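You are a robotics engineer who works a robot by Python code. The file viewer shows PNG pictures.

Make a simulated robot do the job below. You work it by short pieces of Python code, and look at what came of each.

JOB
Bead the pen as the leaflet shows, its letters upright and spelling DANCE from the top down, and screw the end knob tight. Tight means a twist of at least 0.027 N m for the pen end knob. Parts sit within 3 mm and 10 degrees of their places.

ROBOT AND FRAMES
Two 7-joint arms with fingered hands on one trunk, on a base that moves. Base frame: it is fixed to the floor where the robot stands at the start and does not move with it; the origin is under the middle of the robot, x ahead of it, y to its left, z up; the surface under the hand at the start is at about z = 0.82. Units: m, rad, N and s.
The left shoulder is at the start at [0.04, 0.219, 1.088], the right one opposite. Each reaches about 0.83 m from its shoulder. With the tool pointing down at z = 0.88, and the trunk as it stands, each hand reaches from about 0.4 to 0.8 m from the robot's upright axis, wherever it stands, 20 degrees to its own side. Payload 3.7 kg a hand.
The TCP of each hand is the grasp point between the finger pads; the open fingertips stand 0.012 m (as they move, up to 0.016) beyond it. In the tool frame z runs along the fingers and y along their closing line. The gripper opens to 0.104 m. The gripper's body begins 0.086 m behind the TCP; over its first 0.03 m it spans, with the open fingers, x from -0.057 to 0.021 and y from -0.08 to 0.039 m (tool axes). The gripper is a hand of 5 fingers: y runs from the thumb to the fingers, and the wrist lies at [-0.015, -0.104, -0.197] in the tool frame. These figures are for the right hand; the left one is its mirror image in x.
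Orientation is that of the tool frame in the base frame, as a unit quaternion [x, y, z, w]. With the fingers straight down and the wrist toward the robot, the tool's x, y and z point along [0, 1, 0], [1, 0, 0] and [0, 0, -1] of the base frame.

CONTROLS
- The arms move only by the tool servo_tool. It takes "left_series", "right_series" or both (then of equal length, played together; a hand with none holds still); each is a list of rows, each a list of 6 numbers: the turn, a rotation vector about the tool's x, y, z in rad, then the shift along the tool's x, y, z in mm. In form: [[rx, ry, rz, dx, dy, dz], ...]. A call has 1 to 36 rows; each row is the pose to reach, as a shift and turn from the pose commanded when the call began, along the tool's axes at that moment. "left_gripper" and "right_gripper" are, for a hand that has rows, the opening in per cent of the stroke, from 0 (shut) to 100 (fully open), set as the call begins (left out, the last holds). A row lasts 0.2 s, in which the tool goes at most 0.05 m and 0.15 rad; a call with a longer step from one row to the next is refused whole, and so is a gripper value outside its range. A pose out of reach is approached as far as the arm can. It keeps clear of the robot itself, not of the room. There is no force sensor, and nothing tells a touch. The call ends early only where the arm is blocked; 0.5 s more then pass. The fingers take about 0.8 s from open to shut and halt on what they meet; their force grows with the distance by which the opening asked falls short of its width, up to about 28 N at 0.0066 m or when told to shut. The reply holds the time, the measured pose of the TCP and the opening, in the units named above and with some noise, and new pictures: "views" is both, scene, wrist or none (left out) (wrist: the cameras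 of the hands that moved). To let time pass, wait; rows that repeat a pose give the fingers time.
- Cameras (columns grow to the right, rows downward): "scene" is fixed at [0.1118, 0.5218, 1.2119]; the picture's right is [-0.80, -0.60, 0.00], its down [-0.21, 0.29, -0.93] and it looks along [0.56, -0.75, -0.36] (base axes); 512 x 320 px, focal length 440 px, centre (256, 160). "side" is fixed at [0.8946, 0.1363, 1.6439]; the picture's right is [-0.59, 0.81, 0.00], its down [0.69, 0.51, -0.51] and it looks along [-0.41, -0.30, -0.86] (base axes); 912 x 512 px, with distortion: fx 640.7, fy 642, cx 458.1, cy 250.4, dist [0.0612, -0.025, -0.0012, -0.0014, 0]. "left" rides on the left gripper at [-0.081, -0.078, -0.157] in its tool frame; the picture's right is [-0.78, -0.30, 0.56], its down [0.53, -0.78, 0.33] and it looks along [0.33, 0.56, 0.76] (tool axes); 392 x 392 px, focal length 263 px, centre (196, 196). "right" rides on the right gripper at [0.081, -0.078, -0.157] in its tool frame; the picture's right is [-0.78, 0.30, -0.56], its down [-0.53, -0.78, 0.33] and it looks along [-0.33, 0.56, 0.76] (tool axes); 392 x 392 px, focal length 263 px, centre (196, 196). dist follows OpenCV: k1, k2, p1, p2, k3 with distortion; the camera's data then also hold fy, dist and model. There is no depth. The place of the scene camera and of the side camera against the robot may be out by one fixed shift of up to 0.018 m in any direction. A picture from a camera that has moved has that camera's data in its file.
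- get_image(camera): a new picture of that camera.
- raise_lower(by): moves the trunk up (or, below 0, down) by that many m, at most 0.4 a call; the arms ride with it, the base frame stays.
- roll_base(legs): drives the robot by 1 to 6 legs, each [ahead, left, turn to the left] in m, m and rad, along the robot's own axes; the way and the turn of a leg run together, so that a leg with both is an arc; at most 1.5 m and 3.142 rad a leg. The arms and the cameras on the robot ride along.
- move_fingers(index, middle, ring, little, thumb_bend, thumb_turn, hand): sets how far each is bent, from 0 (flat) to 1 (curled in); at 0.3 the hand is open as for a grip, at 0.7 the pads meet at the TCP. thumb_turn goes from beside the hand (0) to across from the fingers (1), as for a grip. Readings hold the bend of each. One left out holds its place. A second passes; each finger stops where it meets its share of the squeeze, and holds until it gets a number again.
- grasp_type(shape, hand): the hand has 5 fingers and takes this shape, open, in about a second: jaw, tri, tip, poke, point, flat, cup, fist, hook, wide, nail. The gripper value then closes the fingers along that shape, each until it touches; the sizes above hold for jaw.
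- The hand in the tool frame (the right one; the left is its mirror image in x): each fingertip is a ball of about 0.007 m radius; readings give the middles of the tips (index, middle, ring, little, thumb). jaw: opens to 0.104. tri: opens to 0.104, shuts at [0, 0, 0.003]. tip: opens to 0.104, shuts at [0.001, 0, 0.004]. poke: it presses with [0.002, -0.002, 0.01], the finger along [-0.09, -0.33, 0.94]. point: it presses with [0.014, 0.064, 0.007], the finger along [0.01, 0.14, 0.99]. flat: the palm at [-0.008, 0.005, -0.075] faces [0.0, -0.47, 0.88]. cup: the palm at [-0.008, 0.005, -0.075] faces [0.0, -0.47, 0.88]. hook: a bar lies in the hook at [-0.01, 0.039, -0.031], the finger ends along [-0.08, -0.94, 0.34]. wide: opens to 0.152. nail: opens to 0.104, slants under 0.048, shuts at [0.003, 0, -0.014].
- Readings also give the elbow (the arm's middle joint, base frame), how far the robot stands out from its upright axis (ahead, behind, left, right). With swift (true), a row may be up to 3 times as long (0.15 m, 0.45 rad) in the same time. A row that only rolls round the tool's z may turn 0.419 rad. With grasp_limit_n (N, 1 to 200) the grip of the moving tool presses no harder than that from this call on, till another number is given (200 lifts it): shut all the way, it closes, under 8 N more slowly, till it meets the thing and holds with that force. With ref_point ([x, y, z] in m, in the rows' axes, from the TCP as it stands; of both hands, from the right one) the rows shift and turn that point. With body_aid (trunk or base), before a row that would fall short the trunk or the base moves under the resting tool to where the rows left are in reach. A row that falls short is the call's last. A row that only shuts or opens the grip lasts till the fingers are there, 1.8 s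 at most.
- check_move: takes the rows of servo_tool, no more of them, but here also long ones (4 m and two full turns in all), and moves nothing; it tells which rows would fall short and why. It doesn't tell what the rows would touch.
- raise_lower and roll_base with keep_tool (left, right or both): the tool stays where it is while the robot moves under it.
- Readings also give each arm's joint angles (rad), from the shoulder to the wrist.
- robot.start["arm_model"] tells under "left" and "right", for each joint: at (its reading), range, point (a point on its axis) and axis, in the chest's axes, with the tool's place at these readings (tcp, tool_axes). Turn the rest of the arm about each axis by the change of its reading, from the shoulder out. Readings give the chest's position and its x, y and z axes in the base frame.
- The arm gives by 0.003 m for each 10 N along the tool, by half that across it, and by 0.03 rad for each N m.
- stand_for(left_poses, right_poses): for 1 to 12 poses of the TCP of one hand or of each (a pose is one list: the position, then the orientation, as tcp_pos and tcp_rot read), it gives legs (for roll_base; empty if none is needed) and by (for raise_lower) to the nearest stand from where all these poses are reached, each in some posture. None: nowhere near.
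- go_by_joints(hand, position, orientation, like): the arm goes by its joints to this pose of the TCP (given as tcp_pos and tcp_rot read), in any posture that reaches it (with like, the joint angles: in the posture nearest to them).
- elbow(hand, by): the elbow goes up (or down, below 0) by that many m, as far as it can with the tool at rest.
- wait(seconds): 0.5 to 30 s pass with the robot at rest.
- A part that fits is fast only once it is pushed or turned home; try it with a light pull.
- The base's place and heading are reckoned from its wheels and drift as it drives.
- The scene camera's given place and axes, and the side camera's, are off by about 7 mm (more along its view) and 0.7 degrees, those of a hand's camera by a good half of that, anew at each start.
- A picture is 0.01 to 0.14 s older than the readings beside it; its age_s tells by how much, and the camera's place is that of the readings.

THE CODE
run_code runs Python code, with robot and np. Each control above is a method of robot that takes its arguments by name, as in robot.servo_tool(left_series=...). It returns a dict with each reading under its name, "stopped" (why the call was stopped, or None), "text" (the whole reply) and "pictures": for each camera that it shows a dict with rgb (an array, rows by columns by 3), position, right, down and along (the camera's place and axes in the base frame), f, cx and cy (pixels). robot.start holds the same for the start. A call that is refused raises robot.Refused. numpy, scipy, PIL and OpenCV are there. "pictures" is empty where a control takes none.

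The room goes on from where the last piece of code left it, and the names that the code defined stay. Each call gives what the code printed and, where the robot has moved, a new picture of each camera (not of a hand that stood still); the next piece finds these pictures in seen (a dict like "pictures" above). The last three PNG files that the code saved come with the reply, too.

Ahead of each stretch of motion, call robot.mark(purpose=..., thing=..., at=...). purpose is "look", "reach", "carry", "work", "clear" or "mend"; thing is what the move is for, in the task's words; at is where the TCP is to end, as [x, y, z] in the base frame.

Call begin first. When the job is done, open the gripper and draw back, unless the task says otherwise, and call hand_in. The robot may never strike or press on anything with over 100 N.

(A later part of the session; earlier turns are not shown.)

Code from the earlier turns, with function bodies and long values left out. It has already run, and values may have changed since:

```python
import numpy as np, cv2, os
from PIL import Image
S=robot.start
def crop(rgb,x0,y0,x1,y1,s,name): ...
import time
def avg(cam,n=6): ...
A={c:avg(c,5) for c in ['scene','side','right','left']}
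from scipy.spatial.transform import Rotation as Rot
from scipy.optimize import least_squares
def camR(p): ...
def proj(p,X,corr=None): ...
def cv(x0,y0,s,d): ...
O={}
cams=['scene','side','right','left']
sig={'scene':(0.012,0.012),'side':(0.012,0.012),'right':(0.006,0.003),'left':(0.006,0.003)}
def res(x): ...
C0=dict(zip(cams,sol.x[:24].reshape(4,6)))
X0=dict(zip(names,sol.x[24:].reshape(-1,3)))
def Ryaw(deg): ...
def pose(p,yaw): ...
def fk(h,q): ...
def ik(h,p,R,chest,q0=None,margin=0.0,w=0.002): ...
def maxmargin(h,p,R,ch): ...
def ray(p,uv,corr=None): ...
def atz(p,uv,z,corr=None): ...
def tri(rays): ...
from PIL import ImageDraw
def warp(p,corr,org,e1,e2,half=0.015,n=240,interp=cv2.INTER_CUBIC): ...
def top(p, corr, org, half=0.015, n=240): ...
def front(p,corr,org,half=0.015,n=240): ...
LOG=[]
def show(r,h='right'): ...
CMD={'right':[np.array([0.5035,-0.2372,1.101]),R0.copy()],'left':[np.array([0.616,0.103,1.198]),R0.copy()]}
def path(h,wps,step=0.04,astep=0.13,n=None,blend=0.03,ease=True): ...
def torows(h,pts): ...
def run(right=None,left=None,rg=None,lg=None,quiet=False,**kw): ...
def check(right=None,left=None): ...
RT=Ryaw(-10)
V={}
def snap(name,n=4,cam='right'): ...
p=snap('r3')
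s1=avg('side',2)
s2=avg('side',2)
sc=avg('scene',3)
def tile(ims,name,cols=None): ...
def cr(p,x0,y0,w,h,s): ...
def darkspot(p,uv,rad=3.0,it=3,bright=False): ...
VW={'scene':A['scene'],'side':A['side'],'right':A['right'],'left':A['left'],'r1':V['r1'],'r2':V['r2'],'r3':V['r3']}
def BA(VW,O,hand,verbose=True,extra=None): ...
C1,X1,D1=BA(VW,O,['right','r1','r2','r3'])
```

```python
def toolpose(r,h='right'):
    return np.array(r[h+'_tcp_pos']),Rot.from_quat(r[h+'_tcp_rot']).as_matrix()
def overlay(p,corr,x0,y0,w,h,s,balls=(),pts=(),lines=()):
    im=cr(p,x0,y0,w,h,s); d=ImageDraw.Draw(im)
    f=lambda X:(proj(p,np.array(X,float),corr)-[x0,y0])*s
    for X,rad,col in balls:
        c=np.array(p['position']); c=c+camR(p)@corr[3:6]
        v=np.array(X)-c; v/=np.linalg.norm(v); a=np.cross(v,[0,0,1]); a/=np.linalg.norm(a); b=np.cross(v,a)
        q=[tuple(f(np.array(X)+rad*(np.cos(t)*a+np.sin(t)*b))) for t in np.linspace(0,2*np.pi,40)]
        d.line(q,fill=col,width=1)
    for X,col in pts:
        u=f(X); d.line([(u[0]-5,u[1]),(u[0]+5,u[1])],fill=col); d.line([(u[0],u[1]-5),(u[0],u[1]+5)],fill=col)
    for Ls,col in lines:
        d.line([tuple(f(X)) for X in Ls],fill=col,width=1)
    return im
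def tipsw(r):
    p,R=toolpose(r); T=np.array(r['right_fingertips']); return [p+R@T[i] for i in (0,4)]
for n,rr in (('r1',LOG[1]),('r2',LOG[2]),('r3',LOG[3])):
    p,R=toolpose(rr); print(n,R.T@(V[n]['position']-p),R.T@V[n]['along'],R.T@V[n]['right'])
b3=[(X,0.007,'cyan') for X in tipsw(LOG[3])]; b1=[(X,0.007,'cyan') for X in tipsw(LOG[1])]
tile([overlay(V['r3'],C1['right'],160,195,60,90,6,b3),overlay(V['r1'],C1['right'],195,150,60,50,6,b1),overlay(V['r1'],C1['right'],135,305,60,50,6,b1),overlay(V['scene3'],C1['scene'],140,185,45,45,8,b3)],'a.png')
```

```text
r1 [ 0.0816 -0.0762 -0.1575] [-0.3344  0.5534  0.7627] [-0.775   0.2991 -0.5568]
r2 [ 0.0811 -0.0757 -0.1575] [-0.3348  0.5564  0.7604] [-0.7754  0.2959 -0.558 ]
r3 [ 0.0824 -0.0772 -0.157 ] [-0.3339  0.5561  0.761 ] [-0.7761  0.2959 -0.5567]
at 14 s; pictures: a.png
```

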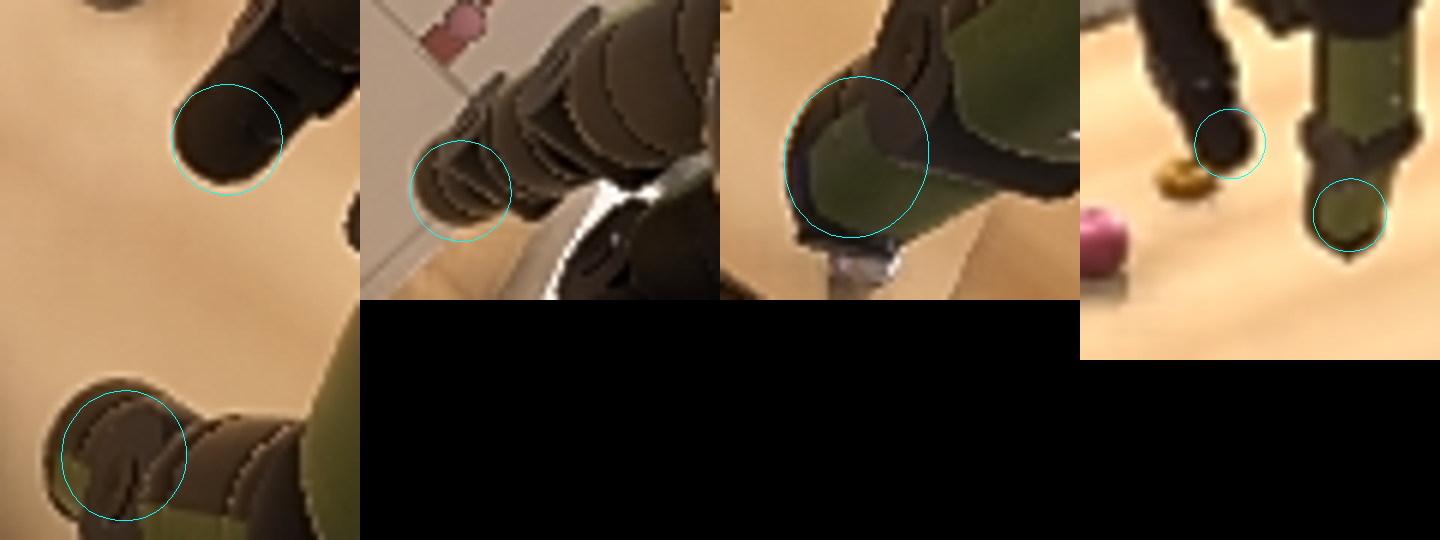

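```python
def tool_cam(views):
    ps=[];Rs=[]
    for n,rr in views:
        p,R=toolpose(rr); ps.append(R.T@(V[n]['position']-p)); Rs.append(R.T@camR(V[n]))
    Rm=Rot.from_matrix(np.array(Rs)).mean().as_matrix()
    return dict(position=np.mean(ps,0),right=Rm[:,0],down=Rm[:,1],along=Rm[:,2],f=263.1,cx=196.,cy=196.)
V['r0']=A['right']
TC=tool_cam([('r0',S),('r1',LOG[1]),('r2',LOG[2]),('r3',LOG[3])]); print(TC)
FT=[(LOG[3]['right_fingertips'][0],(197.7,216.7)),(LOG[3]['right_fingertips'][4],(180.3,270.8)),(LOG[1]['right_fingertips'][0],(212,179.7)),(LOG[1]['right_fingertips'][4],(158,331.7))]
FS=[(tipsw(LOG[3])[0],(157.75,202.75)),(tipsw(LOG[3])[1],(173.4,212))]
def BA(VW,O,hand,Cs,Xs,verbose=True,extra=None):
    names=sorted({k for v in O.values() for k in v}); views=list(O.keys())
    ni={k:i for i,k in enumerate(names)}; H=len(hand)
    def unpack(x): return x[:24].reshape(4,6),x[24:24+6*H].reshape(-1,6),x[24+6*H:27+6*H],x[27+6*H:].reshape(-1,3)
    def res(x,det=False):
        C,D,od,X=unpack(x); r=[]; dd={}
        for v in views:
            ks=list(O[v].keys()); Xv=X[[ni[k] for k in ks]]
            corr=C[cams.index(v)] if v in cams else C[2]
            if v in ('right','left'): Xv=Xv@Rot.from_rotvec([0,0,od[2]]).as_matrix().T+np.r_[od[:2],0]
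            if v in hand:
                d=D[hand.index(v)]; c0=np.array(VW[v]['position'])+0.19*np.array(VW[v]['along'])
                Xv=(Xv-c0-d[3:])@Rot.from_rotvec(d[:3]).as_matrix()+c0
            e=proj(VW[v],Xv,corr)-np.array([O[v][k] for k in ks]); dd[v]=dict(zip(ks,np.round(e,1).tolist()))
            r+=list(e.ravel()/0.25)
        e=np.array([proj(TC,np.array(a),C[2])-uv for a,uv in FT]); dd['FT']=dict(enumerate(np.round(e,1).tolist())); r+=list(e.ravel()/1.0)
        e=np.array([proj(VW['scene'],np.array(a),C[0])-uv for a,uv in FS]); dd['FS']=dict(enumerate(np.round(e,1).tolist())); r+=list(e.ravel()/0.6)
        for i,c in enumerate(cams): r+=list(C[i,:3]/sig[c][0])+list(C[i,3:]/sig[c][1])
        r+=list((D[:,:3]/0.002).ravel())+list((D[:,3:]/0.0006).ravel())+list(od/[0.003,0.003,0.004])
        pz=X[[ni['p%d'%i] for i in range(1,10)],2]; r+=list((pz-pz.mean())/0.0002)
        cz=X[[ni[k] for k in names if k.endswith('_t') and k[:-2] in('blue','green','red','white','purple','yellow','orange')],2]; r+=list((cz-cz.mean())/0.0002)
        r+=list((X[ni['tip'],:2]-X[ni['collar'],:2])/0.0007)
        r+=[(X[ni['sp1'],2]-X[ni['sp2'],2])/0.0005]
        return dd if det else np.array(r)
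    x0=np.r_[np.concatenate([Cs[c] for c in cams]),np.zeros(6*H+3),np.concatenate([Xs.get(k,[0.58,0,0.9]) for k in names])]
    s=least_squares(res,x0,loss='soft_l1',f_scale=2,x_scale=0.001)
    C,D,od,X=unpack(s.x)
    if verbose:
        print('cost',s.cost,'od',od); print(C); print({k:np.round(d*1000,1) for k,d in zip(hand,D)})
        for v,d in res(s.x,True).items(): print(v,{k:e for k,e in d.items() if max(map(abs,e))>0.35})
    return dict(zip(cams,C)),dict(zip(names,X)),dict(zip(hand,D))
C1,X1,D1=BA(VW,O,['right','r1','r2','r3'],C1,X1)
for k in X1: print(k,X1[k],end='; ')
robot.mark(purpose='reach',thing='first gold spacer bead',at=[0.564,0.139,0.835])
r=robot.grasp_type(shape='nail',hand='right'); LOG.append(r); print(); show(r)
r=run(path('right',[([X1['sp2'][0],X1['sp2'][1]-0.0015,0.862],RT)],n=4),rg=24)
p=snap('r4'); sc=snap('s4',3,'scene')
b=[(X,0.007,'cyan') for X in tipsw(r)]
tile([overlay(p,C1['right'],140,185,110,110,6,b,[(X1['sp2'],'red')]),overlay(sc,C1['scene'],135,200,66,66,10,b,[(X1['sp2'],'red')])],'a.png')
```

```text
{'position': array([ 0.0816, -0.0761, -0.1576]), 'right': array([-0.7757,  0.2969, -0.5569]), 'down': array([-0.5353, -0.7769,  0.3315]), 'along': array([-0.3342,  0.5552,  0.7616]), 'f': 263.1, 'cx': 196.0, 'cy': 196.0}
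cost 44.381066504478724 od [ 0.0016 -0.0002  0.0001]
[[-0.0108 -0.0024 -0.0064  0.0044  0.004   0.0003]
 [ 0.0024 -0.0023 -0.0002 -0.0124 -0.0027  0.003 ]
 [ 0.0044  0.0047  0.0057  0.0003  0.0062  0.0053]
 [ 0.0029 -0.0009  0.0069 -0.0044  0.0001 -0.0001]]
{'right': array([-0.5,  0.2,  0.8, -0.1, -0.1,  0. ]), 'r1': array([ 0.7, -1.3, -1.5,  0.5,  0.2,  0.2]), 'r2': array([-0.4,  0.4,  0.4, -0.5,  0.2, -0.2]), 'r3': array([ 0.3, -0.4,  0.4,  0.2, -0.6,  0.3])}
side {'p5': [-0.4, -0.2]}
scene {'collar': [-0.1, -0.4]}
right {}
left {'cL': [-1.1, 0.2]}
r2 {}
r3 {}
r1 {'p7': [0.0, -0.4]}
FT {0: [-0.7, 0.7], 1: [-0.8, -0.3], 2: [0.2, 1.1], 3: [0.3, -0.6]}
FS {0: [0.4, -0.2], 1: [-0.3, -0.6]}
black [ 0.6225 -0.3399  0.8397]; blue_t [ 0.5173 -0.0947  0.8439]; cL [0.5352 0.1875 0.8309]; cR [ 0.4288 -0.403   0.8293]; collar [ 0.5911 -0.0349  0.9144]; green_t [ 0.5949 -0.1026  0.8438]; knob [ 0.4539 -0.3746  0.8396]; orange_t [0.6043 0.1443 0.8439]; p1 [ 0.6535 -0.1684  0.8335]; p2 [ 0.6432 -0.2257  0.8335]; p3 [ 0.6326 -0.2828  0.8335]; p4 [ 0.5793 -0.2139  0.8335]; p5 [ 0.5686 -0.271   0.8335]; p6 [ 0.5583 -0.3279  0.8336]; p7 [ 0.5253 -0.1451  0.8335]; p8 [ 0.5045 -0.2594  0.8335]; p9 [ 0.4944 -0.3164  0.8336]; pink [0.6629 0.1034 0.8392]; purple_t [ 0.5157 -0.2026  0.8439]; red_t [ 0.6525 -0.2609  0.8439]; sp1 [0.5929 0.1138 0.8354]; sp2 [0.5634 0.1381 0.8354]; teal [ 0.4786 -0.2426  0.8394]; tip [ 0.591  -0.0352  1.021 ]; white_t [ 0.5898 -0.1569  0.8438]; yellow_t [ 0.5528 -0.3905  0.8438]; 
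t 14.7 stopped None
right [0.5912 0.1105 0.8851] rpy [-0.03  0.32 -9.98] w 0.093 q [1.635, -0.077, -1.656, 1.356, -2.131, 1.529, -1.501]
  tips [[-0.0002, 0.0576, 0.0029], [-0.0089, -0.0035, -0.047], [-0.0249, -0.0073, -0.0546], [-0.037, -0.0077, -0.0622], [-0.0006, -0.0576, 0.0017]] bend [0.32, 0.93, 0.95, 0.96, 0.33, 0.97]
  chest [0.0702, 0.0029, 1.0843] base [0.0656, -0.0005, -0.003] elbow [0.4232, -0.1732, 1.1067]
t 16.1 stopped None
right [0.5633 0.1387 0.8638] rpy [-0.01  0.16 -9.82] w 0.0329 q [1.541, -0.15, -1.613, 1.361, -2.229, 1.602, -1.452]
  tips [[0.0018, 0.0206, -0.0135], [-0.0089, -0.0035, -0.047], [-0.0249, -0.0073, -0.0546], [-0.035, -0.0083, -0.0619], [0.0017, -0.0246, -0.0156]] bend [0.71, 0.93, 0.95, 0.96, 0.44, 1.0]
  chest [0.0702, 0.003, 1.0842] base [0.0656, -0.0005, -0.003] elbow [0.4216, -0.1516, 1.076]
  meas-cmd mm [-0.1  2.1  1.8]
at 16 s; pictures: scene, right, side, a.png
```

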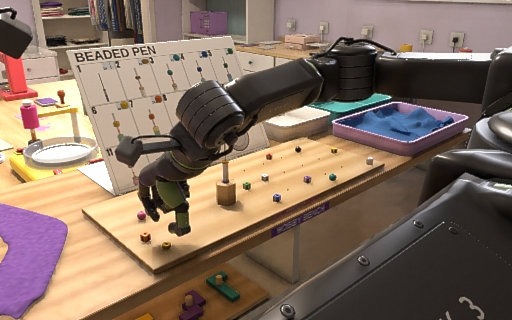

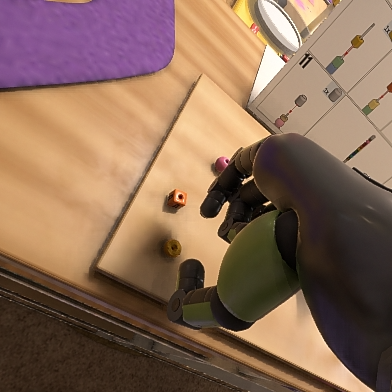

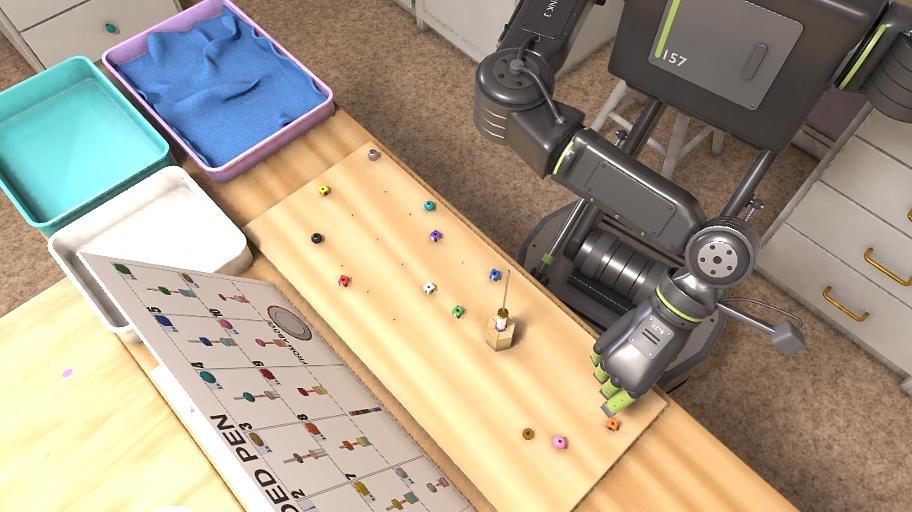

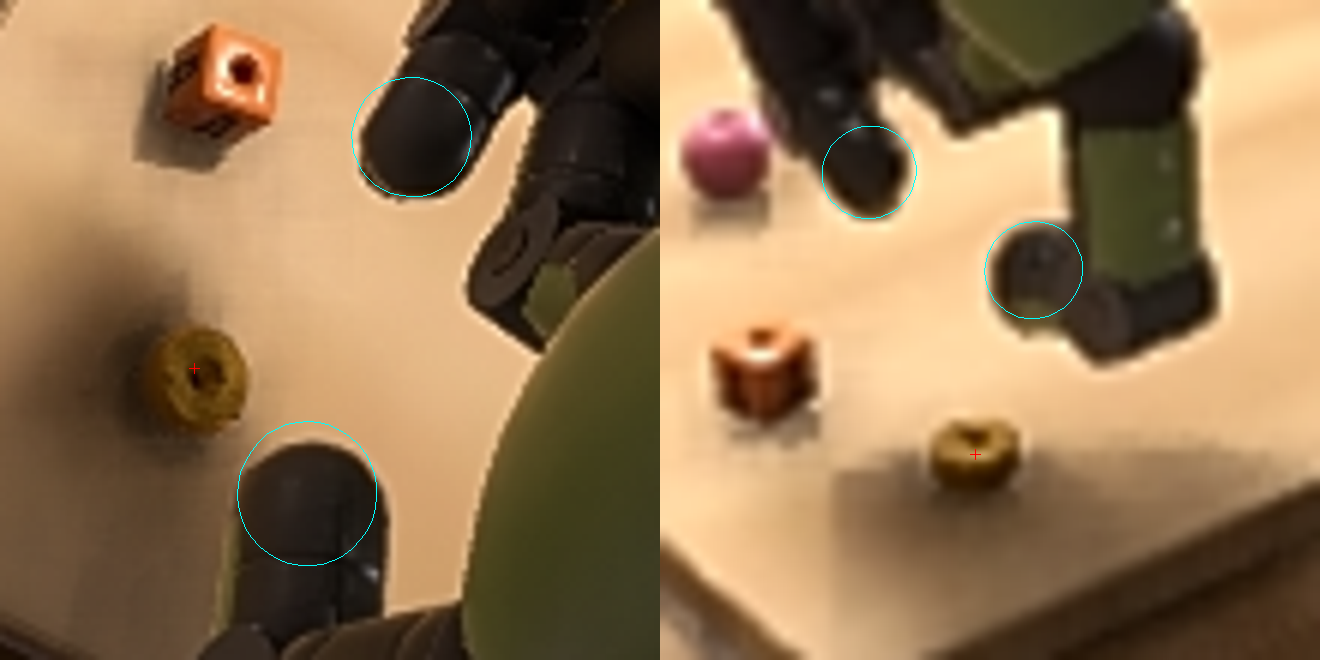

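```python
ZB=0.832
def tool_at(uv,zt):
    c,d=ray(TC,uv,C1['right']); return c+d*(zt-c[2])/d[2]
def campose_tool(p):
    """TCP pose as implied by the picture's camera data"""
    R=camR(p)@camR(TC).T; return np.array(p['position'])-R@TC['position'],R
for n in ('r2','r3','r4'):
    pp,RR=campose_tool(V[n]); print(n,'cam-implied',(pp-V[n]['cmd'][0])*1000,np.degrees(Rot.from_matrix(RR@V[n]['cmd'][1].T).as_rotvec()))
uv=(140+197/6,185+380/6)
zt=0.8628-0.8354
o=tool_at(uv,zt); print('spacer in tool',o*1000)
want=np.array([0.0022,-0.0013,0])
tgt=CMD['right'][0]+RT@(np.r_[o[:2],0]-want); tgt[2]=0.833
print(tgt)
r=run(path('right',[([tgt[0],tgt[1],0.848],RT),(tgt,RT)],n=4,blend=0.005))
p=snap('r5'); sc=snap('s5',3,'scene')
b=[(X,0.007,'cyan') for X in tipsw(r)]
tile([overlay(p,C1['right'],150,190,100,100,6.6,b,[(X1['sp2'],'red')]),overlay(sc,C1['scene'],140,215,55,55,12,b,[(X1['sp2'],'red')])],'a.png')
```

```text
r2 cam-implied [0.2681 2.3995 0.7214] [-0.0304  0.2371  0.016 ]
r3 cam-implied [-0.409   2.5755 -0.321 ] [0.0379 0.0766 0.0046]
r4 cam-implied [-1.6287  1.5663  1.9055] [-0.0504  0.1882 -0.0016]
spacer in tool [-0.2373  0.0123 27.4   ]
[0.5643 0.1339 0.833 ]
t 17.6 stopped None
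right [0.5633 0.1346 0.8355] rpy [-0.01  0.16 -9.98] w 0.0253 q [1.497, -0.141, -1.66, 1.361, -2.264, 1.562, -1.426]
  tips [[0.0015, 0.0203, -0.0136], [-0.0089, -0.0035, -0.047], [-0.0249, -0.0073, -0.0546], [-0.0356, -0.0094, -0.0619], [0.0022, -0.0199, -0.0153]] bend [0.71, 0.93, 0.95, 0.96, 0.5, 1.0]
  chest [0.0701, 0.003, 1.0843] base [0.0656, -0.0005, -0.003] elbow [0.4206, -0.1541, 1.0628]
  meas-cmd mm [-1.   0.7  2.5]
at 18 s; pictures: scene, right, side, a.png
```

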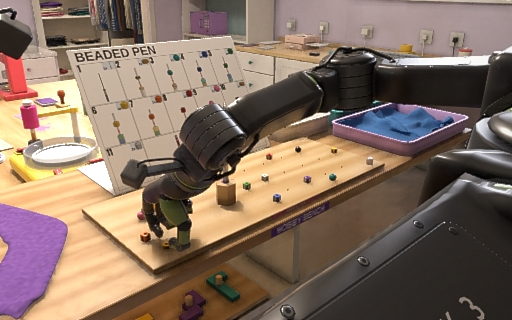

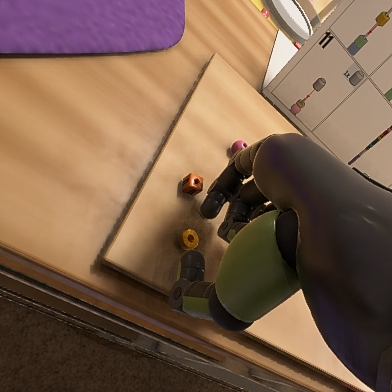

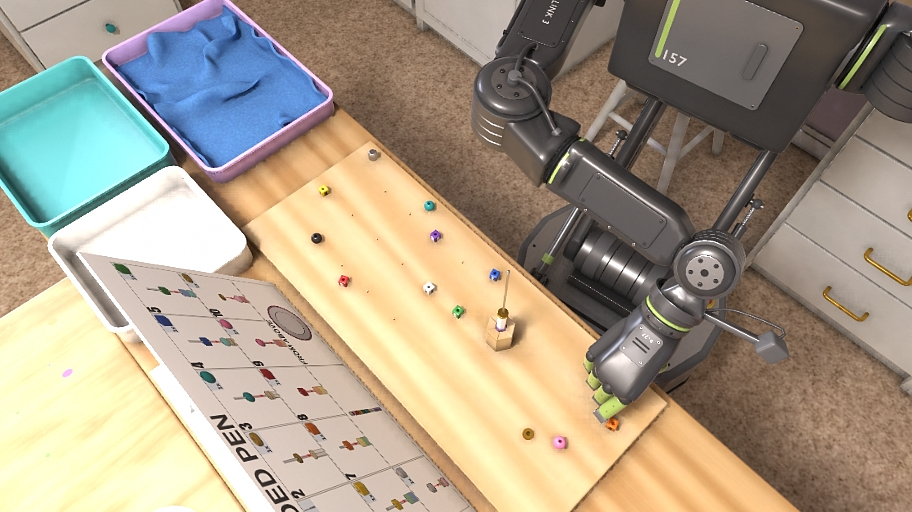

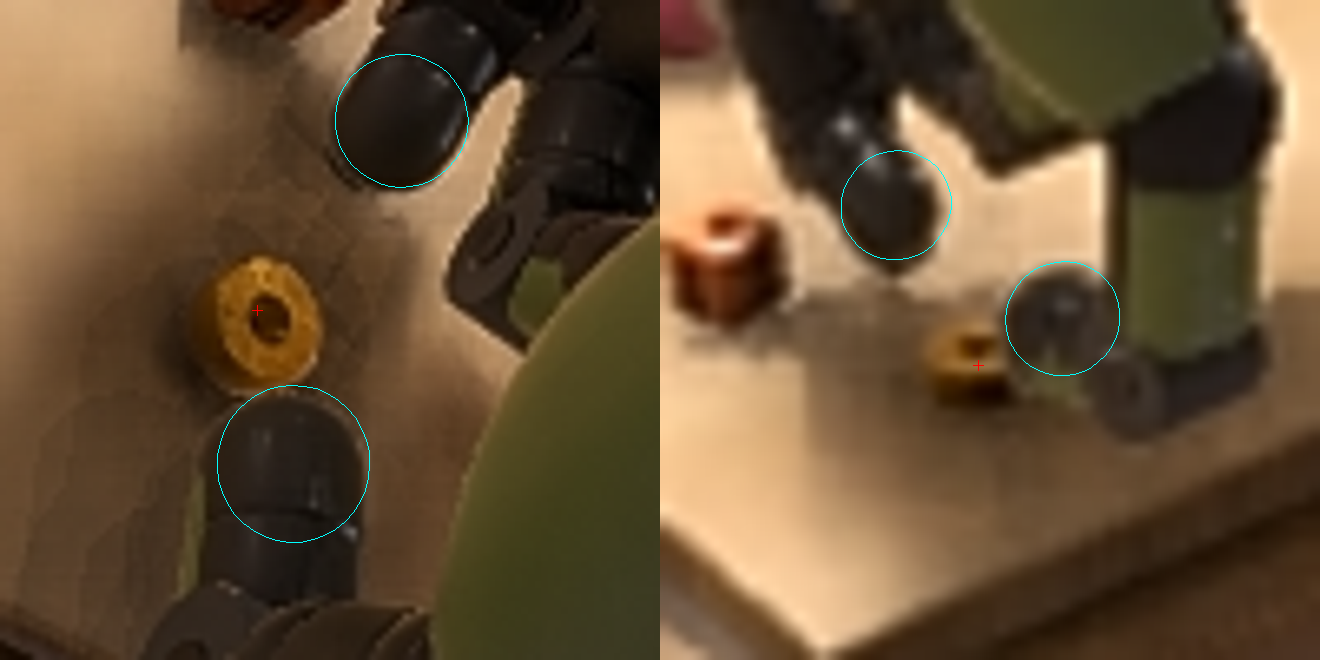

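```python
pp,RR=campose_tool(V['r5']); print('cam-implied',(pp-V['r5']['cmd'][0])*1000)
o=tool_at((150+260/6.6,190+323/6.6),0.835-0.8354); print(o*1000)
want=np.array([0.0022,0.0,0])
tgt=CMD['right'][0]+RT@(np.r_[o[:2],0]-want); tgt[2]=0.8245
print(tgt)
r=run(path('right',[(tgt,RT)],n=3))
p=snap('r6'); sc=snap('s6',3,'scene')
pp,RR=campose_tool(p); print('cam-implied',(pp-p['cmd'][0])*1000)
b=[(X,0.007,'cyan') for X in tipsw(r)]
tile([overlay(p,C1['right'],150,190,100,100,6.6,b,[(X1['sp2'],'red')]),overlay(sc,C1['scene'],140,215,55,55,12,b,[(X1['sp2'],'red')])],'a.png')
```

```text
cam-implied [-1.8293  0.1345  0.308 ]
[ 2.4674  0.0867 -0.4   ]
[0.5644 0.1342 0.8245]
t 18.6 stopped None
right [0.5633 0.1346 0.8262] rpy [-0.03  0.32 -9.98] w 0.0253 q [1.485, -0.147, -1.674, 1.353, -2.272, 1.55, -1.419]
  tips [[0.0015, 0.0203, -0.0136], [-0.0089, -0.0035, -0.047], [-0.0249, -0.0073, -0.0546], [-0.0356, -0.0094, -0.0619], [0.0022, -0.0199, -0.0153]] bend [0.71, 0.93, 0.95, 0.96, 0.5, 1.0]
  chest [0.0701, 0.0031, 1.0843] base [0.0656, -0.0005, -0.003] elbow [0.4167, -0.1514, 1.0575]
  meas-cmd mm [-1.1  0.4  1.7]
cam-implied [-2.3999  1.1896  0.6936]
at 19 s; pictures: scene, right, side, a.png
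```

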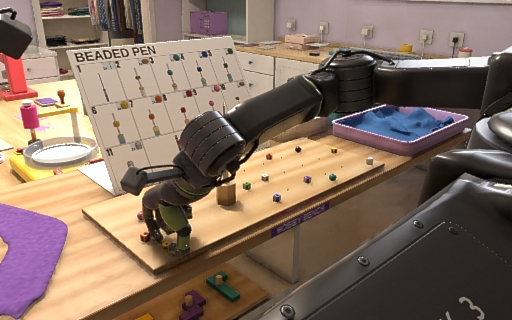

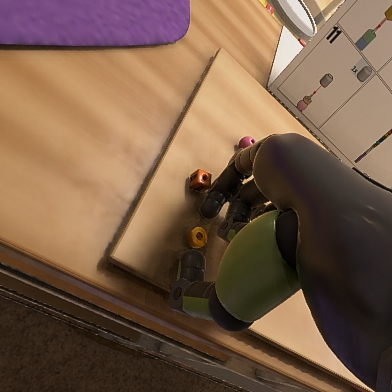

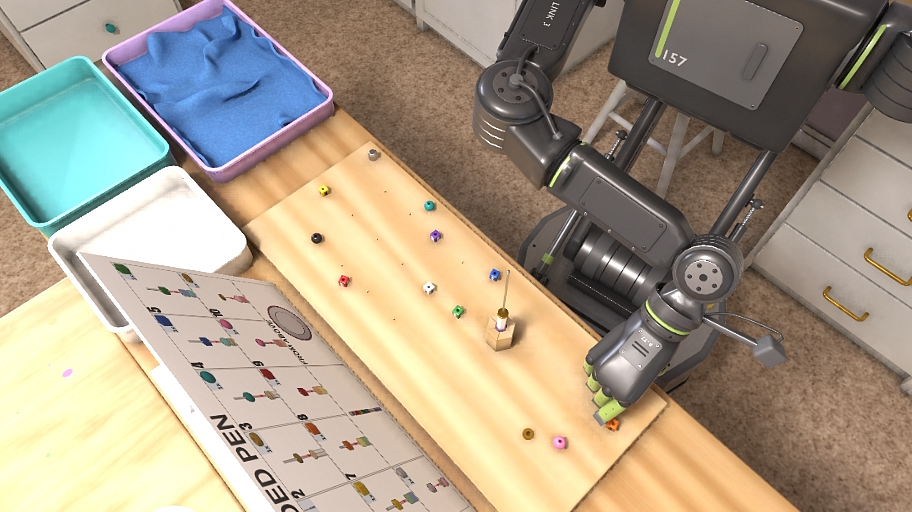

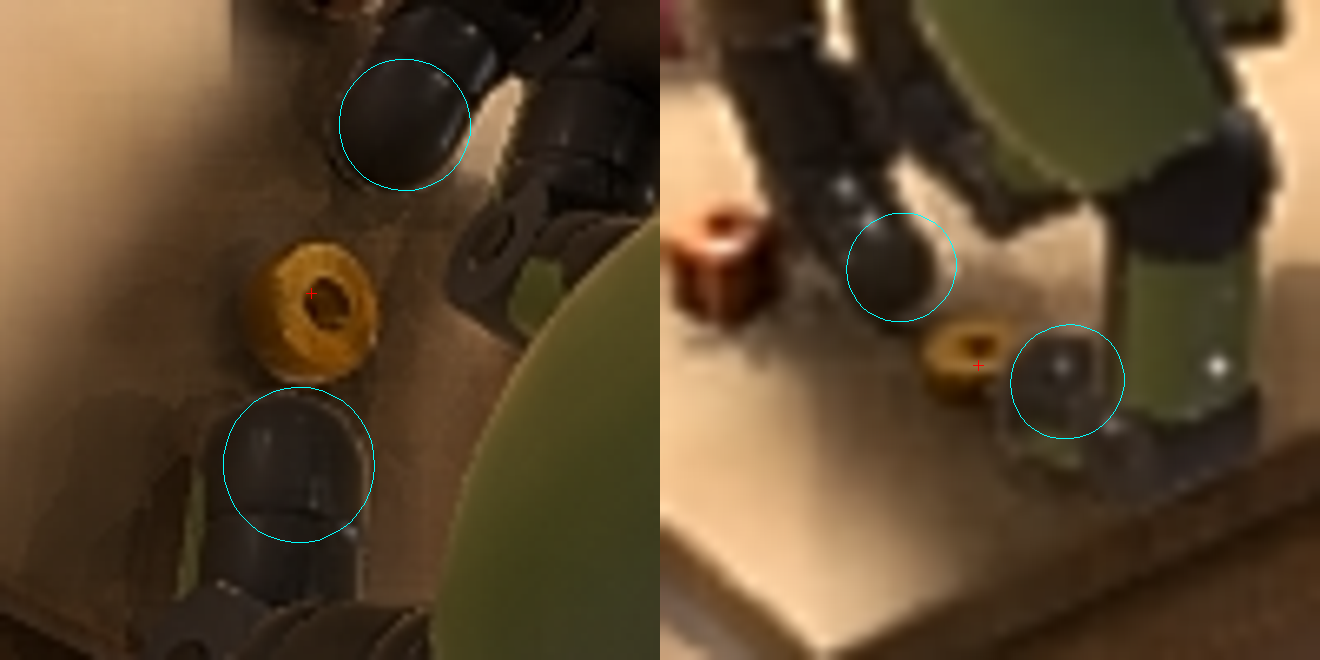

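```python
tgt=CMD['right'][0].copy(); tgt[2]=0.8228
r=run([(tgt,RT)])
r=run([(tgt,RT)],rg=0,grasp_limit_n=5)
p=snap('r7'); sc=snap('s7',3,'scene')
pp,RR=campose_tool(p); print('cam-implied',(pp-p['cmd'][0])*1000)
b=[(X,0.007,'cyan') for X in tipsw(r)]
tile([overlay(p,C1['right'],150,190,100,100,6.6),overlay(sc,C1['scene'],140,215,55,55,12,b,[(X1['sp2'],'red')])],'a.png')
```

```text
t 19.1 stopped None
right [0.5633 0.1345 0.8261] rpy [-0.01  0.16 -9.98] w 0.0254 q [1.484, -0.147, -1.674, 1.349, -2.274, 1.548, -1.419]
  tips [[0.0015, 0.0203, -0.0136], [-0.0089, -0.0035, -0.047], [-0.0249, -0.0073, -0.0546], [-0.0356, -0.0094, -0.0619], [0.0022, -0.0199, -0.0153]] bend [0.71, 0.93, 0.95, 0.96, 0.5, 1.0]
  chest [0.0701, 0.003, 1.0843] base [0.0656, -0.0005, -0.003] elbow [0.4168, -0.154, 1.0597]
  meas-cmd mm [-1.1  0.3  3.3]
t 19.8 stopped None
right [0.5633 0.1348 0.8263] rpy [-0.01  0.16 -9.98] w 0.0146 q [1.484, -0.148, -1.674, 1.349, -2.274, 1.548, -1.419]
  tips [[0.003, 0.0127, -0.0141], [-0.0089, -0.0035, -0.047], [-0.0249, -0.0073, -0.0546], [-0.0356, -0.0094, -0.0619], [0.0022, -0.0152, -0.015]] bend [0.74, 0.93, 0.95, 0.96, 0.5, 1.0]
  chest [0.0701, 0.003, 1.0843] base [0.0656, -0.0005, -0.003] elbow [0.4168, -0.154, 1.0597]
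  meas-cmd mm [-1.1  0.6  3.5]
cam-implied [-3.3141  0.4378  1.5189]
at 20 s; pictures: scene, right, side, a.png
```

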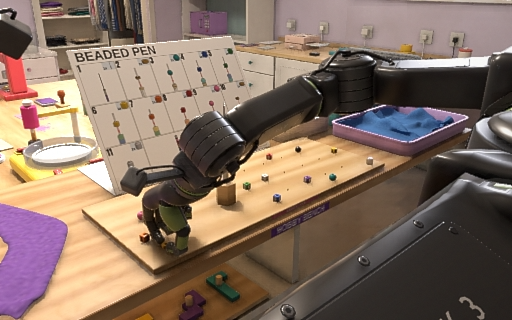

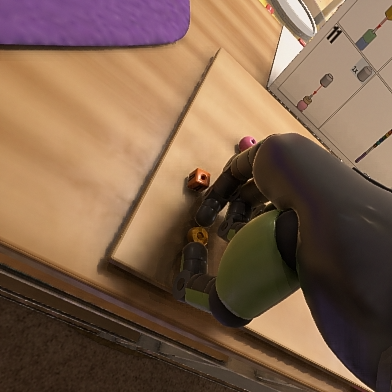

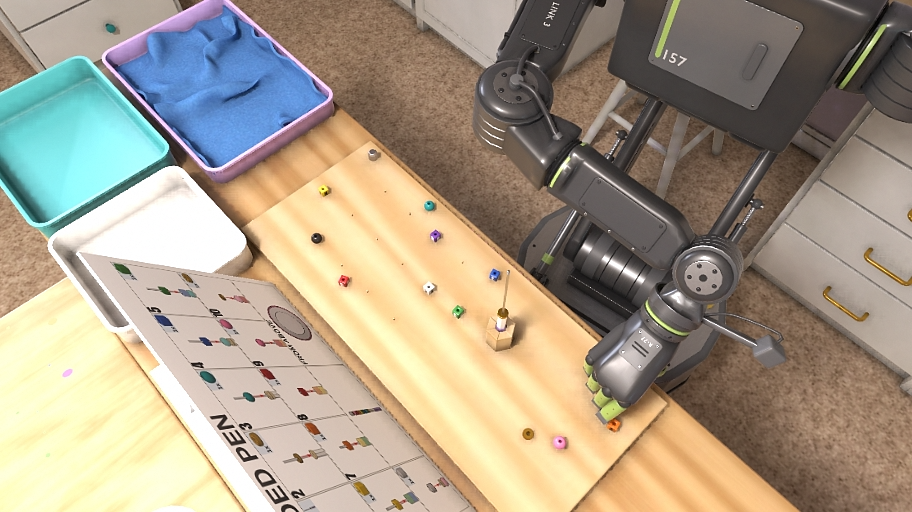

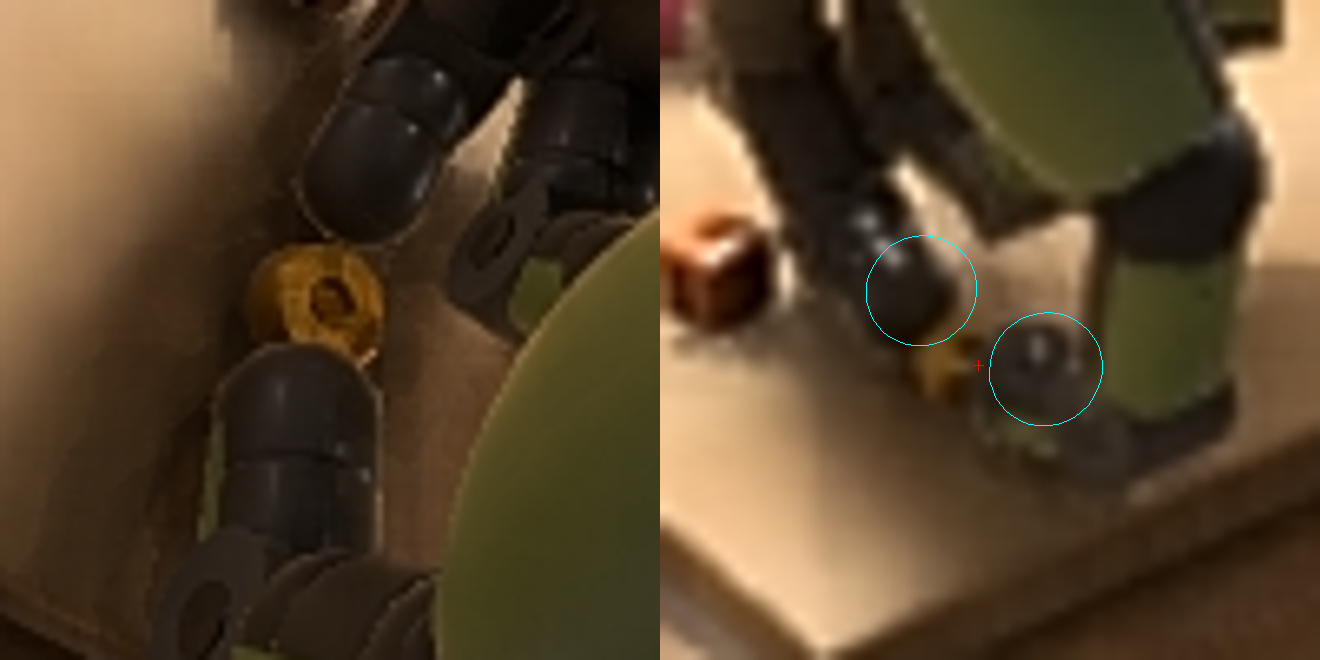

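```python
robot.mark(purpose='carry',thing='first gold spacer bead onto the pen rod',at=[0.591,-0.035,1.0])
p0=CMD['right'][0].copy()
r=run([(p0+[0,0,z],RT) for z in (0.006,0.014,0.022,0.030,0.04)])
p=snap('r8'); sc=snap('s8',3,'scene')
def gam(im,g=0.65): return (255*(np.array(im)/255.)**g).astype(np.uint8)
tile([gam(overlay(p,C1['right'],170,210,55,55,12)),overlay(sc,C1['scene'],140,195,55,55,12)],'a.png')
```

```text
t 21.3 stopped None
right [0.5637 0.1354 0.8647] rpy [-0.03  0.32 -9.98] w 0.007 q [1.552, -0.141, -1.623, 1.368, -2.217, 1.595, -1.447]
  tips [[0.0032, 0.0097, -0.0141], [-0.0091, -0.0037, -0.0563], [-0.0253, -0.0073, -0.0628], [-0.0365, -0.0076, -0.0688], [0.0036, -0.0142, -0.0156]] bend [0.74, 0.99, 1.0, 1.0, 0.5, 1.0]
  chest [0.0701, 0.0031, 1.0843] base [0.0656, -0.0005, -0.003] elbow [0.4198, -0.1551, 1.0814]
  meas-cmd mm [-0.7  1.2  1.9]
at 21 s; pictures: scene, right, side, a.png
```

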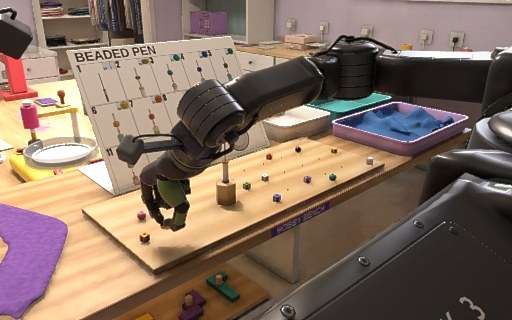

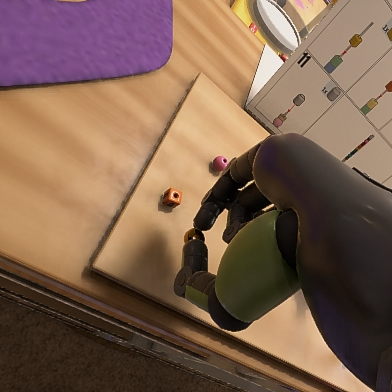

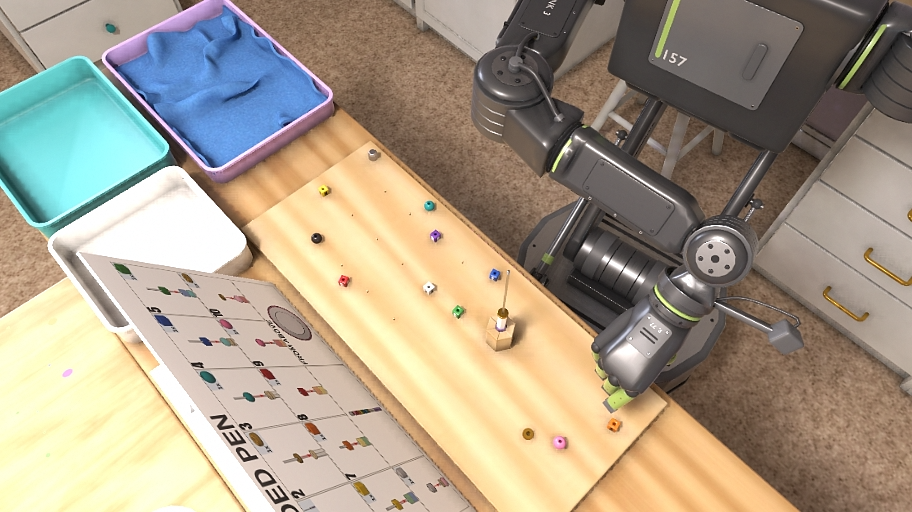

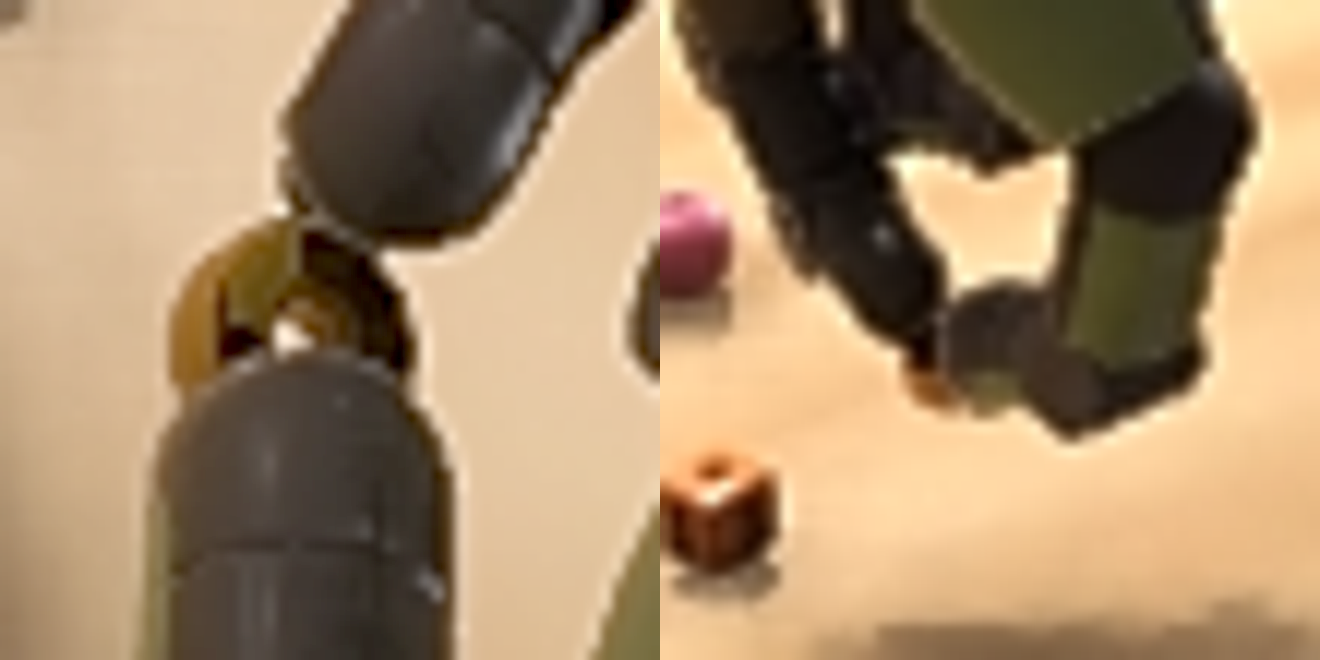

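```python
def circ(c,ax,rad,n=48):
    ax=np.array(ax,float); ax/=np.linalg.norm(ax); a=np.cross(ax,[0,1,0]); a/=np.linalg.norm(a); b=np.cross(ax,a)
    return [np.array(c)+rad*(np.cos(t)*a+np.sin(t)*b) for t in np.linspace(0,2*np.pi,n)]
def tov(p,x0,y0,w,h,s,lines=(),pts=(),g=0.7,balls=()):
    q=dict(TC); q['rgb']=gam(p['rgb'],g); return overlay(q,C1['right'],x0,y0,w,h,s,balls,pts,lines)
def ring(c,ax=(0,0,1),R=0.0065,T=0.005,h=0.0024):
    ax=np.array(ax,float); ax/=np.linalg.norm(ax); c=np.array(c)
    return [(circ(c,ax,R),'cyan'),(circ(c+ax*T,ax,R),'blue'),(circ(c,ax,h),'lime'),(circ(c+ax*T,ax,h),'red')]
c6=tool_at((150+327/6.6,190+303/6.6),-0.0115); c7=tool_at((150+333/6.6,190+297/6.6),-0.0115); c8=tool_at((195.4,236.0),-0.008)
print(c6*1000,c7*1000,c8*1000)
V['r8']=snap('r8',8)
tile([tov(V['r6'],180,218,36,36,13),tov(V['r7'],180,218,36,36,13),tov(V['r8'],180,218,36,36,13),tov(V['r6'],180,218,36,36,13,ring(c6)),tov(V['r7'],180,218,36,36,13,ring(c7)),tov(V['r8'],180,218,36,36,13,ring(c8))],'a.png',3)
```

```text
[  1.5353   0.1793 -11.5   ] [  1.097   1.129 -11.5  ] [ 2.6519  0.3906 -8.    ]
at 21 s; pictures: a.png
```

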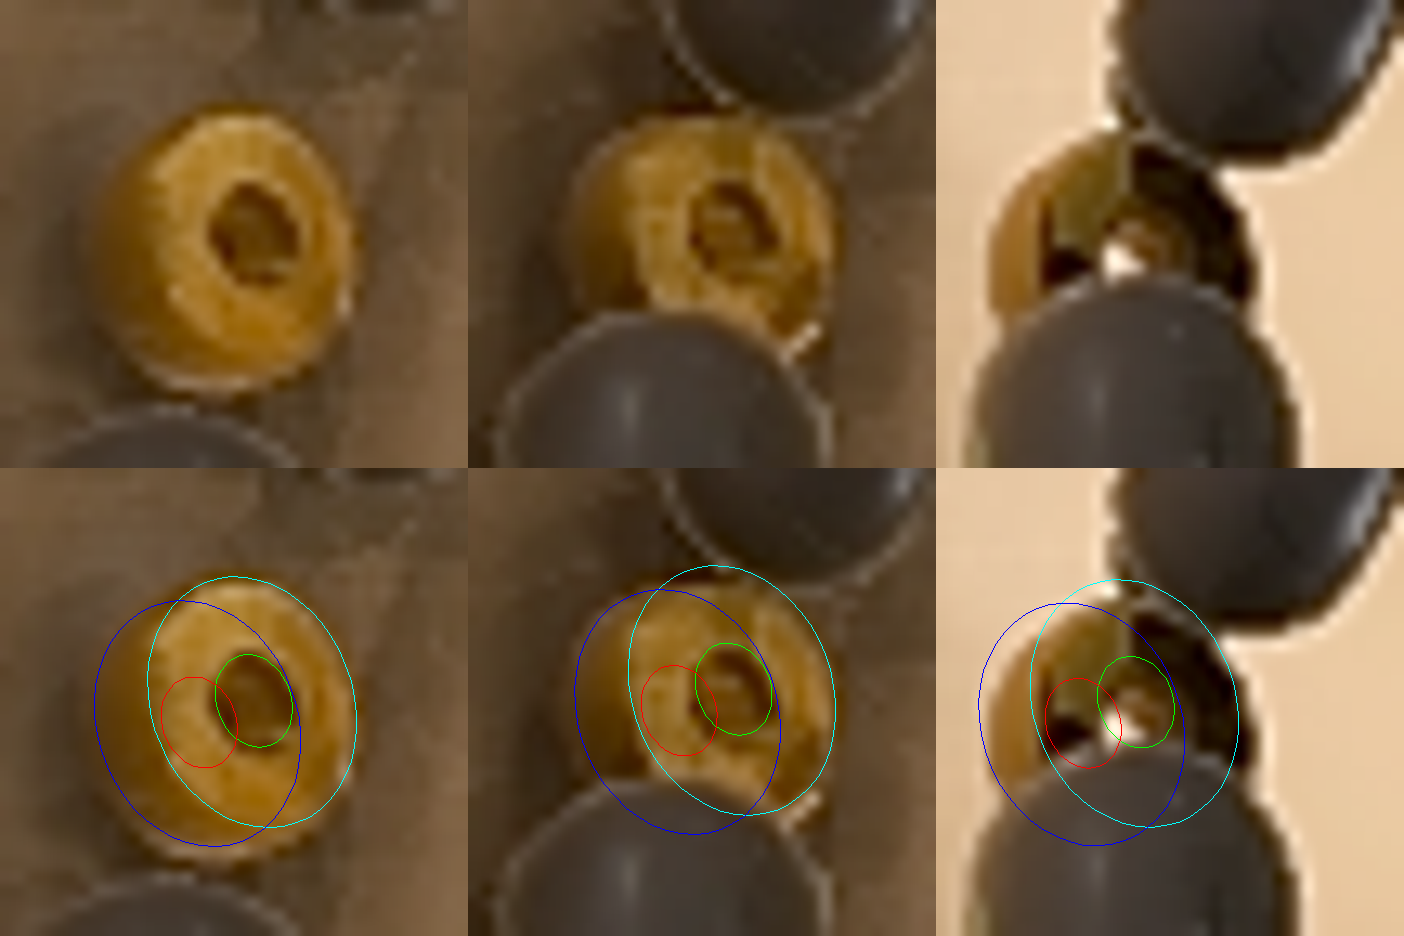

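```python
from scipy.ndimage import map_coordinates
from scipy.spatial import ConvexHull
def samp(p,uv):
    uv=np.atleast_2d(uv); im=p['rgb'].astype(float)
    return np.stack([map_coordinates(im[:,:,k],[uv[:,1]-0.5,uv[:,0]-0.5],order=3,mode='nearest') for k in range(3)],1)
def radial_edges(p,c,angs,r0,r1):
    out=[]
    for a in np.radians(angs):
        rr=np.arange(r0,r1,0.05); uv=np.array(c)+rr[:,None]*[np.cos(a),np.sin(a)]
        v=samp(p,uv); g=np.linalg.norm(v[10:]-v[:-10],axis=1); i=np.argmax(g)+5; out.append(uv[i])
    return np.array(out)
def hull_dist(P2,Q):
    h=ConvexHull(P2); E=h.equations; return (Q@E[:,:2].T+E[:,2]).max(1)
def cylpts(c,ax,R,T):
    ax=np.array(ax,float); ax/=np.linalg.norm(ax); return np.array(circ(c,ax,R,60)+circ(np.array(c)+ax*T,ax,R,60))
pt=lambda X:proj(TC,np.array(X),C1['right'])
E6=radial_edges(V['r6'],(197.5,237.3),list(range(-110,111,12)),7.5,13)
E8=radial_edges(V['r8'],(194.3,238.0),list(range(160,256,8))+list(range(-42,12,8)),7.5,13)
f6=lambda x:hull_dist(pt(cylpts([x[0],x[1],-0.0115],[0,0,1],x[2],0.005)),E6)
s6=least_squares(f6,[0.0015,0,0.0065],x_scale=1e-3,loss='soft_l1',f_scale=0.3); print(s6.x*1000,np.round(s6.fun,1))
B8=np.array([(180+105/13,218+y/13) for y in (215,250,285)])
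for zt in (-0.0105,-0.009,-0.0075):
    def f8(x): return np.r_[hull_dist(pt(cylpts([x[0],x[1],zt],[x[2],x[3],1],s6.x[2],0.005)),E8),0.5*hull_dist(pt(np.array(circ([x[0],x[1],zt],[x[2],x[3],1],s6.x[2]))),B8),x[2:]*0.5]
    s8=least_squares(f8,[0.002,0,0,0],x_scale=[1e-3,1e-3,.1,.1]); print(zt,s8.x[:2]*1000,np.degrees(s8.x[2:]),np.round(s8.fun,1))
im=tov(V['r8'],180,218,36,36,20,ring([s8.x[0],s8.x[1],zt],[s8.x[2],s8.x[3],1],s6.x[2])); d=ImageDraw.Draw(im)
for u in E8: q=(u-[180,218])*20; d.ellipse([q[0]-2,q[1]-2,q[0]+2,q[1]+2],fill='red')
im.save('a.png')
```

```text
[ 1.5238 -0.4525  6.7039] [-0.5 -0.  -0.1  0.4  0.3  0.3  0.1 -0.1 -0.1 -0.3 -0.1  0.  -0.2 -0.1  0.   0.2  0.3 -0.  -0.1]
-0.0105 [ 2.8243 -1.5998] [-3.8211 -5.1855] [ 0.3  0.  -0.1 -0.1  0.  -0.3 -0.2 -0.   0.2  0.1  0.1  0.2 -0.1 -0.1 -0.1  0.2 -0.2  0.1  0.1 -0.2 -0.1  0.2 -0.  -0. ]
-0.009 [ 2.1444 -0.7878] [-4.5673 -4.1342] [ 0.3  0.1 -0.1 -0.   0.1 -0.3 -0.1 -0.   0.2  0.1  0.1  0.1 -0.1 -0.1 -0.   0.2 -0.2  0.2  0.2 -0.2 -0.2  0.1 -0.  -0. ]
-0.0075 [1.4596 0.016 ] [-5.2235 -2.873 ] [ 0.4  0.1 -0.   0.   0.1 -0.3 -0.1 -0.   0.2  0.1  0.1  0.1 -0.1 -0.1 -0.   0.2 -0.1  0.2  0.2 -0.2 -0.3  0.1 -0.  -0. ]
at 21 s; pictures: a.png
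```

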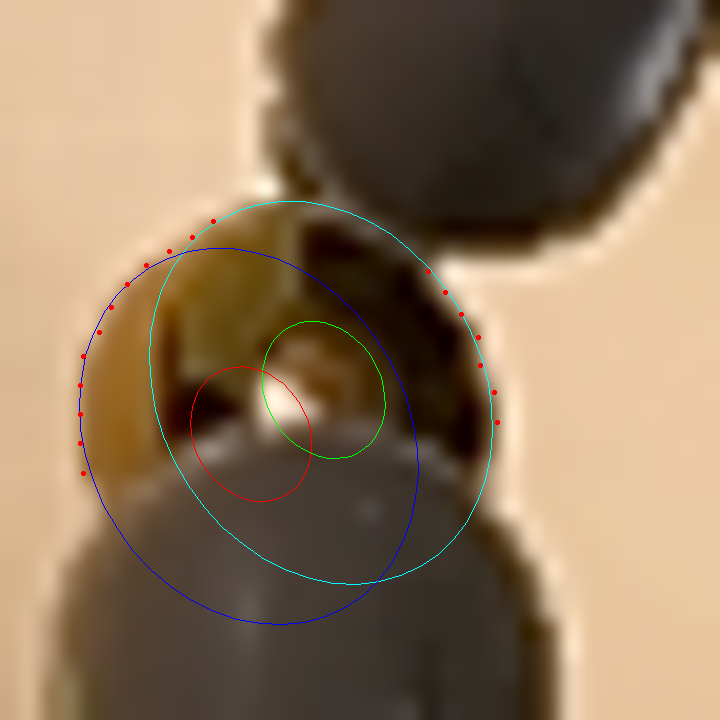

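```python
bb=np.array([0.0020,-0.00135,-0.0043])
OFF=np.array([0.0,0.0024,0.0007])
TIP=X1['tip'].copy()
tgt=TIP+[0,0,0.007]-RT@bb-OFF; print(tgt)
r=run(path('right',[([0.57,0.115,1.0],RT),([0.582,0.06,1.045],RT),([tgt[0],tgt[1],1.04],RT),(tgt,RT)],step=0.03,blend=0.03))
p=snap('r9',5); sc=snap('s9',5,'scene'); sd=snap('d9',2,'side')
pp,RR=campose_tool(p); print('cam-implied',(pp-p['cmd'][0])*1000)
tile([tov(p,160,215,55,55,11,ring([0.0023,-0.001,-0.0093],[-0.07,-0.07,1])[2:]),overlay(sc,C1['scene'],205,75,40,40,15,pts=[(TIP,'red')]),overlay(sd,C1['side'],480,245,50,50,12)],'a.png')
```

```text
[ 0.592  -0.0398  1.023 ]
t 24.3 stopped None
right [ 0.5909 -0.0386  1.0241] rpy [-0.03  0.32 -9.98] w 0.0074 q [1.899, 0.367, -1.548, 1.67, -1.892, 1.613, -1.693]
  tips [[0.0027, 0.0102, -0.0128], [-0.0078, -0.0038, -0.0545], [-0.0253, -0.0063, -0.0613], [-0.0376, -0.0058, -0.0675], [0.0016, -0.0128, -0.015]] bend [0.74, 0.98, 0.99, 1.0, 0.5, 1.0]
  chest [0.071, 0.0027, 1.0854] base [0.0656, -0.0005, -0.003] elbow [0.3962, -0.3109, 1.1856]
  meas-cmd mm [-1.1  1.2  1.1]
cam-implied [-0.8338  1.4102  0.6258]
at 24 s; pictures: scene, right, side, a.png
```

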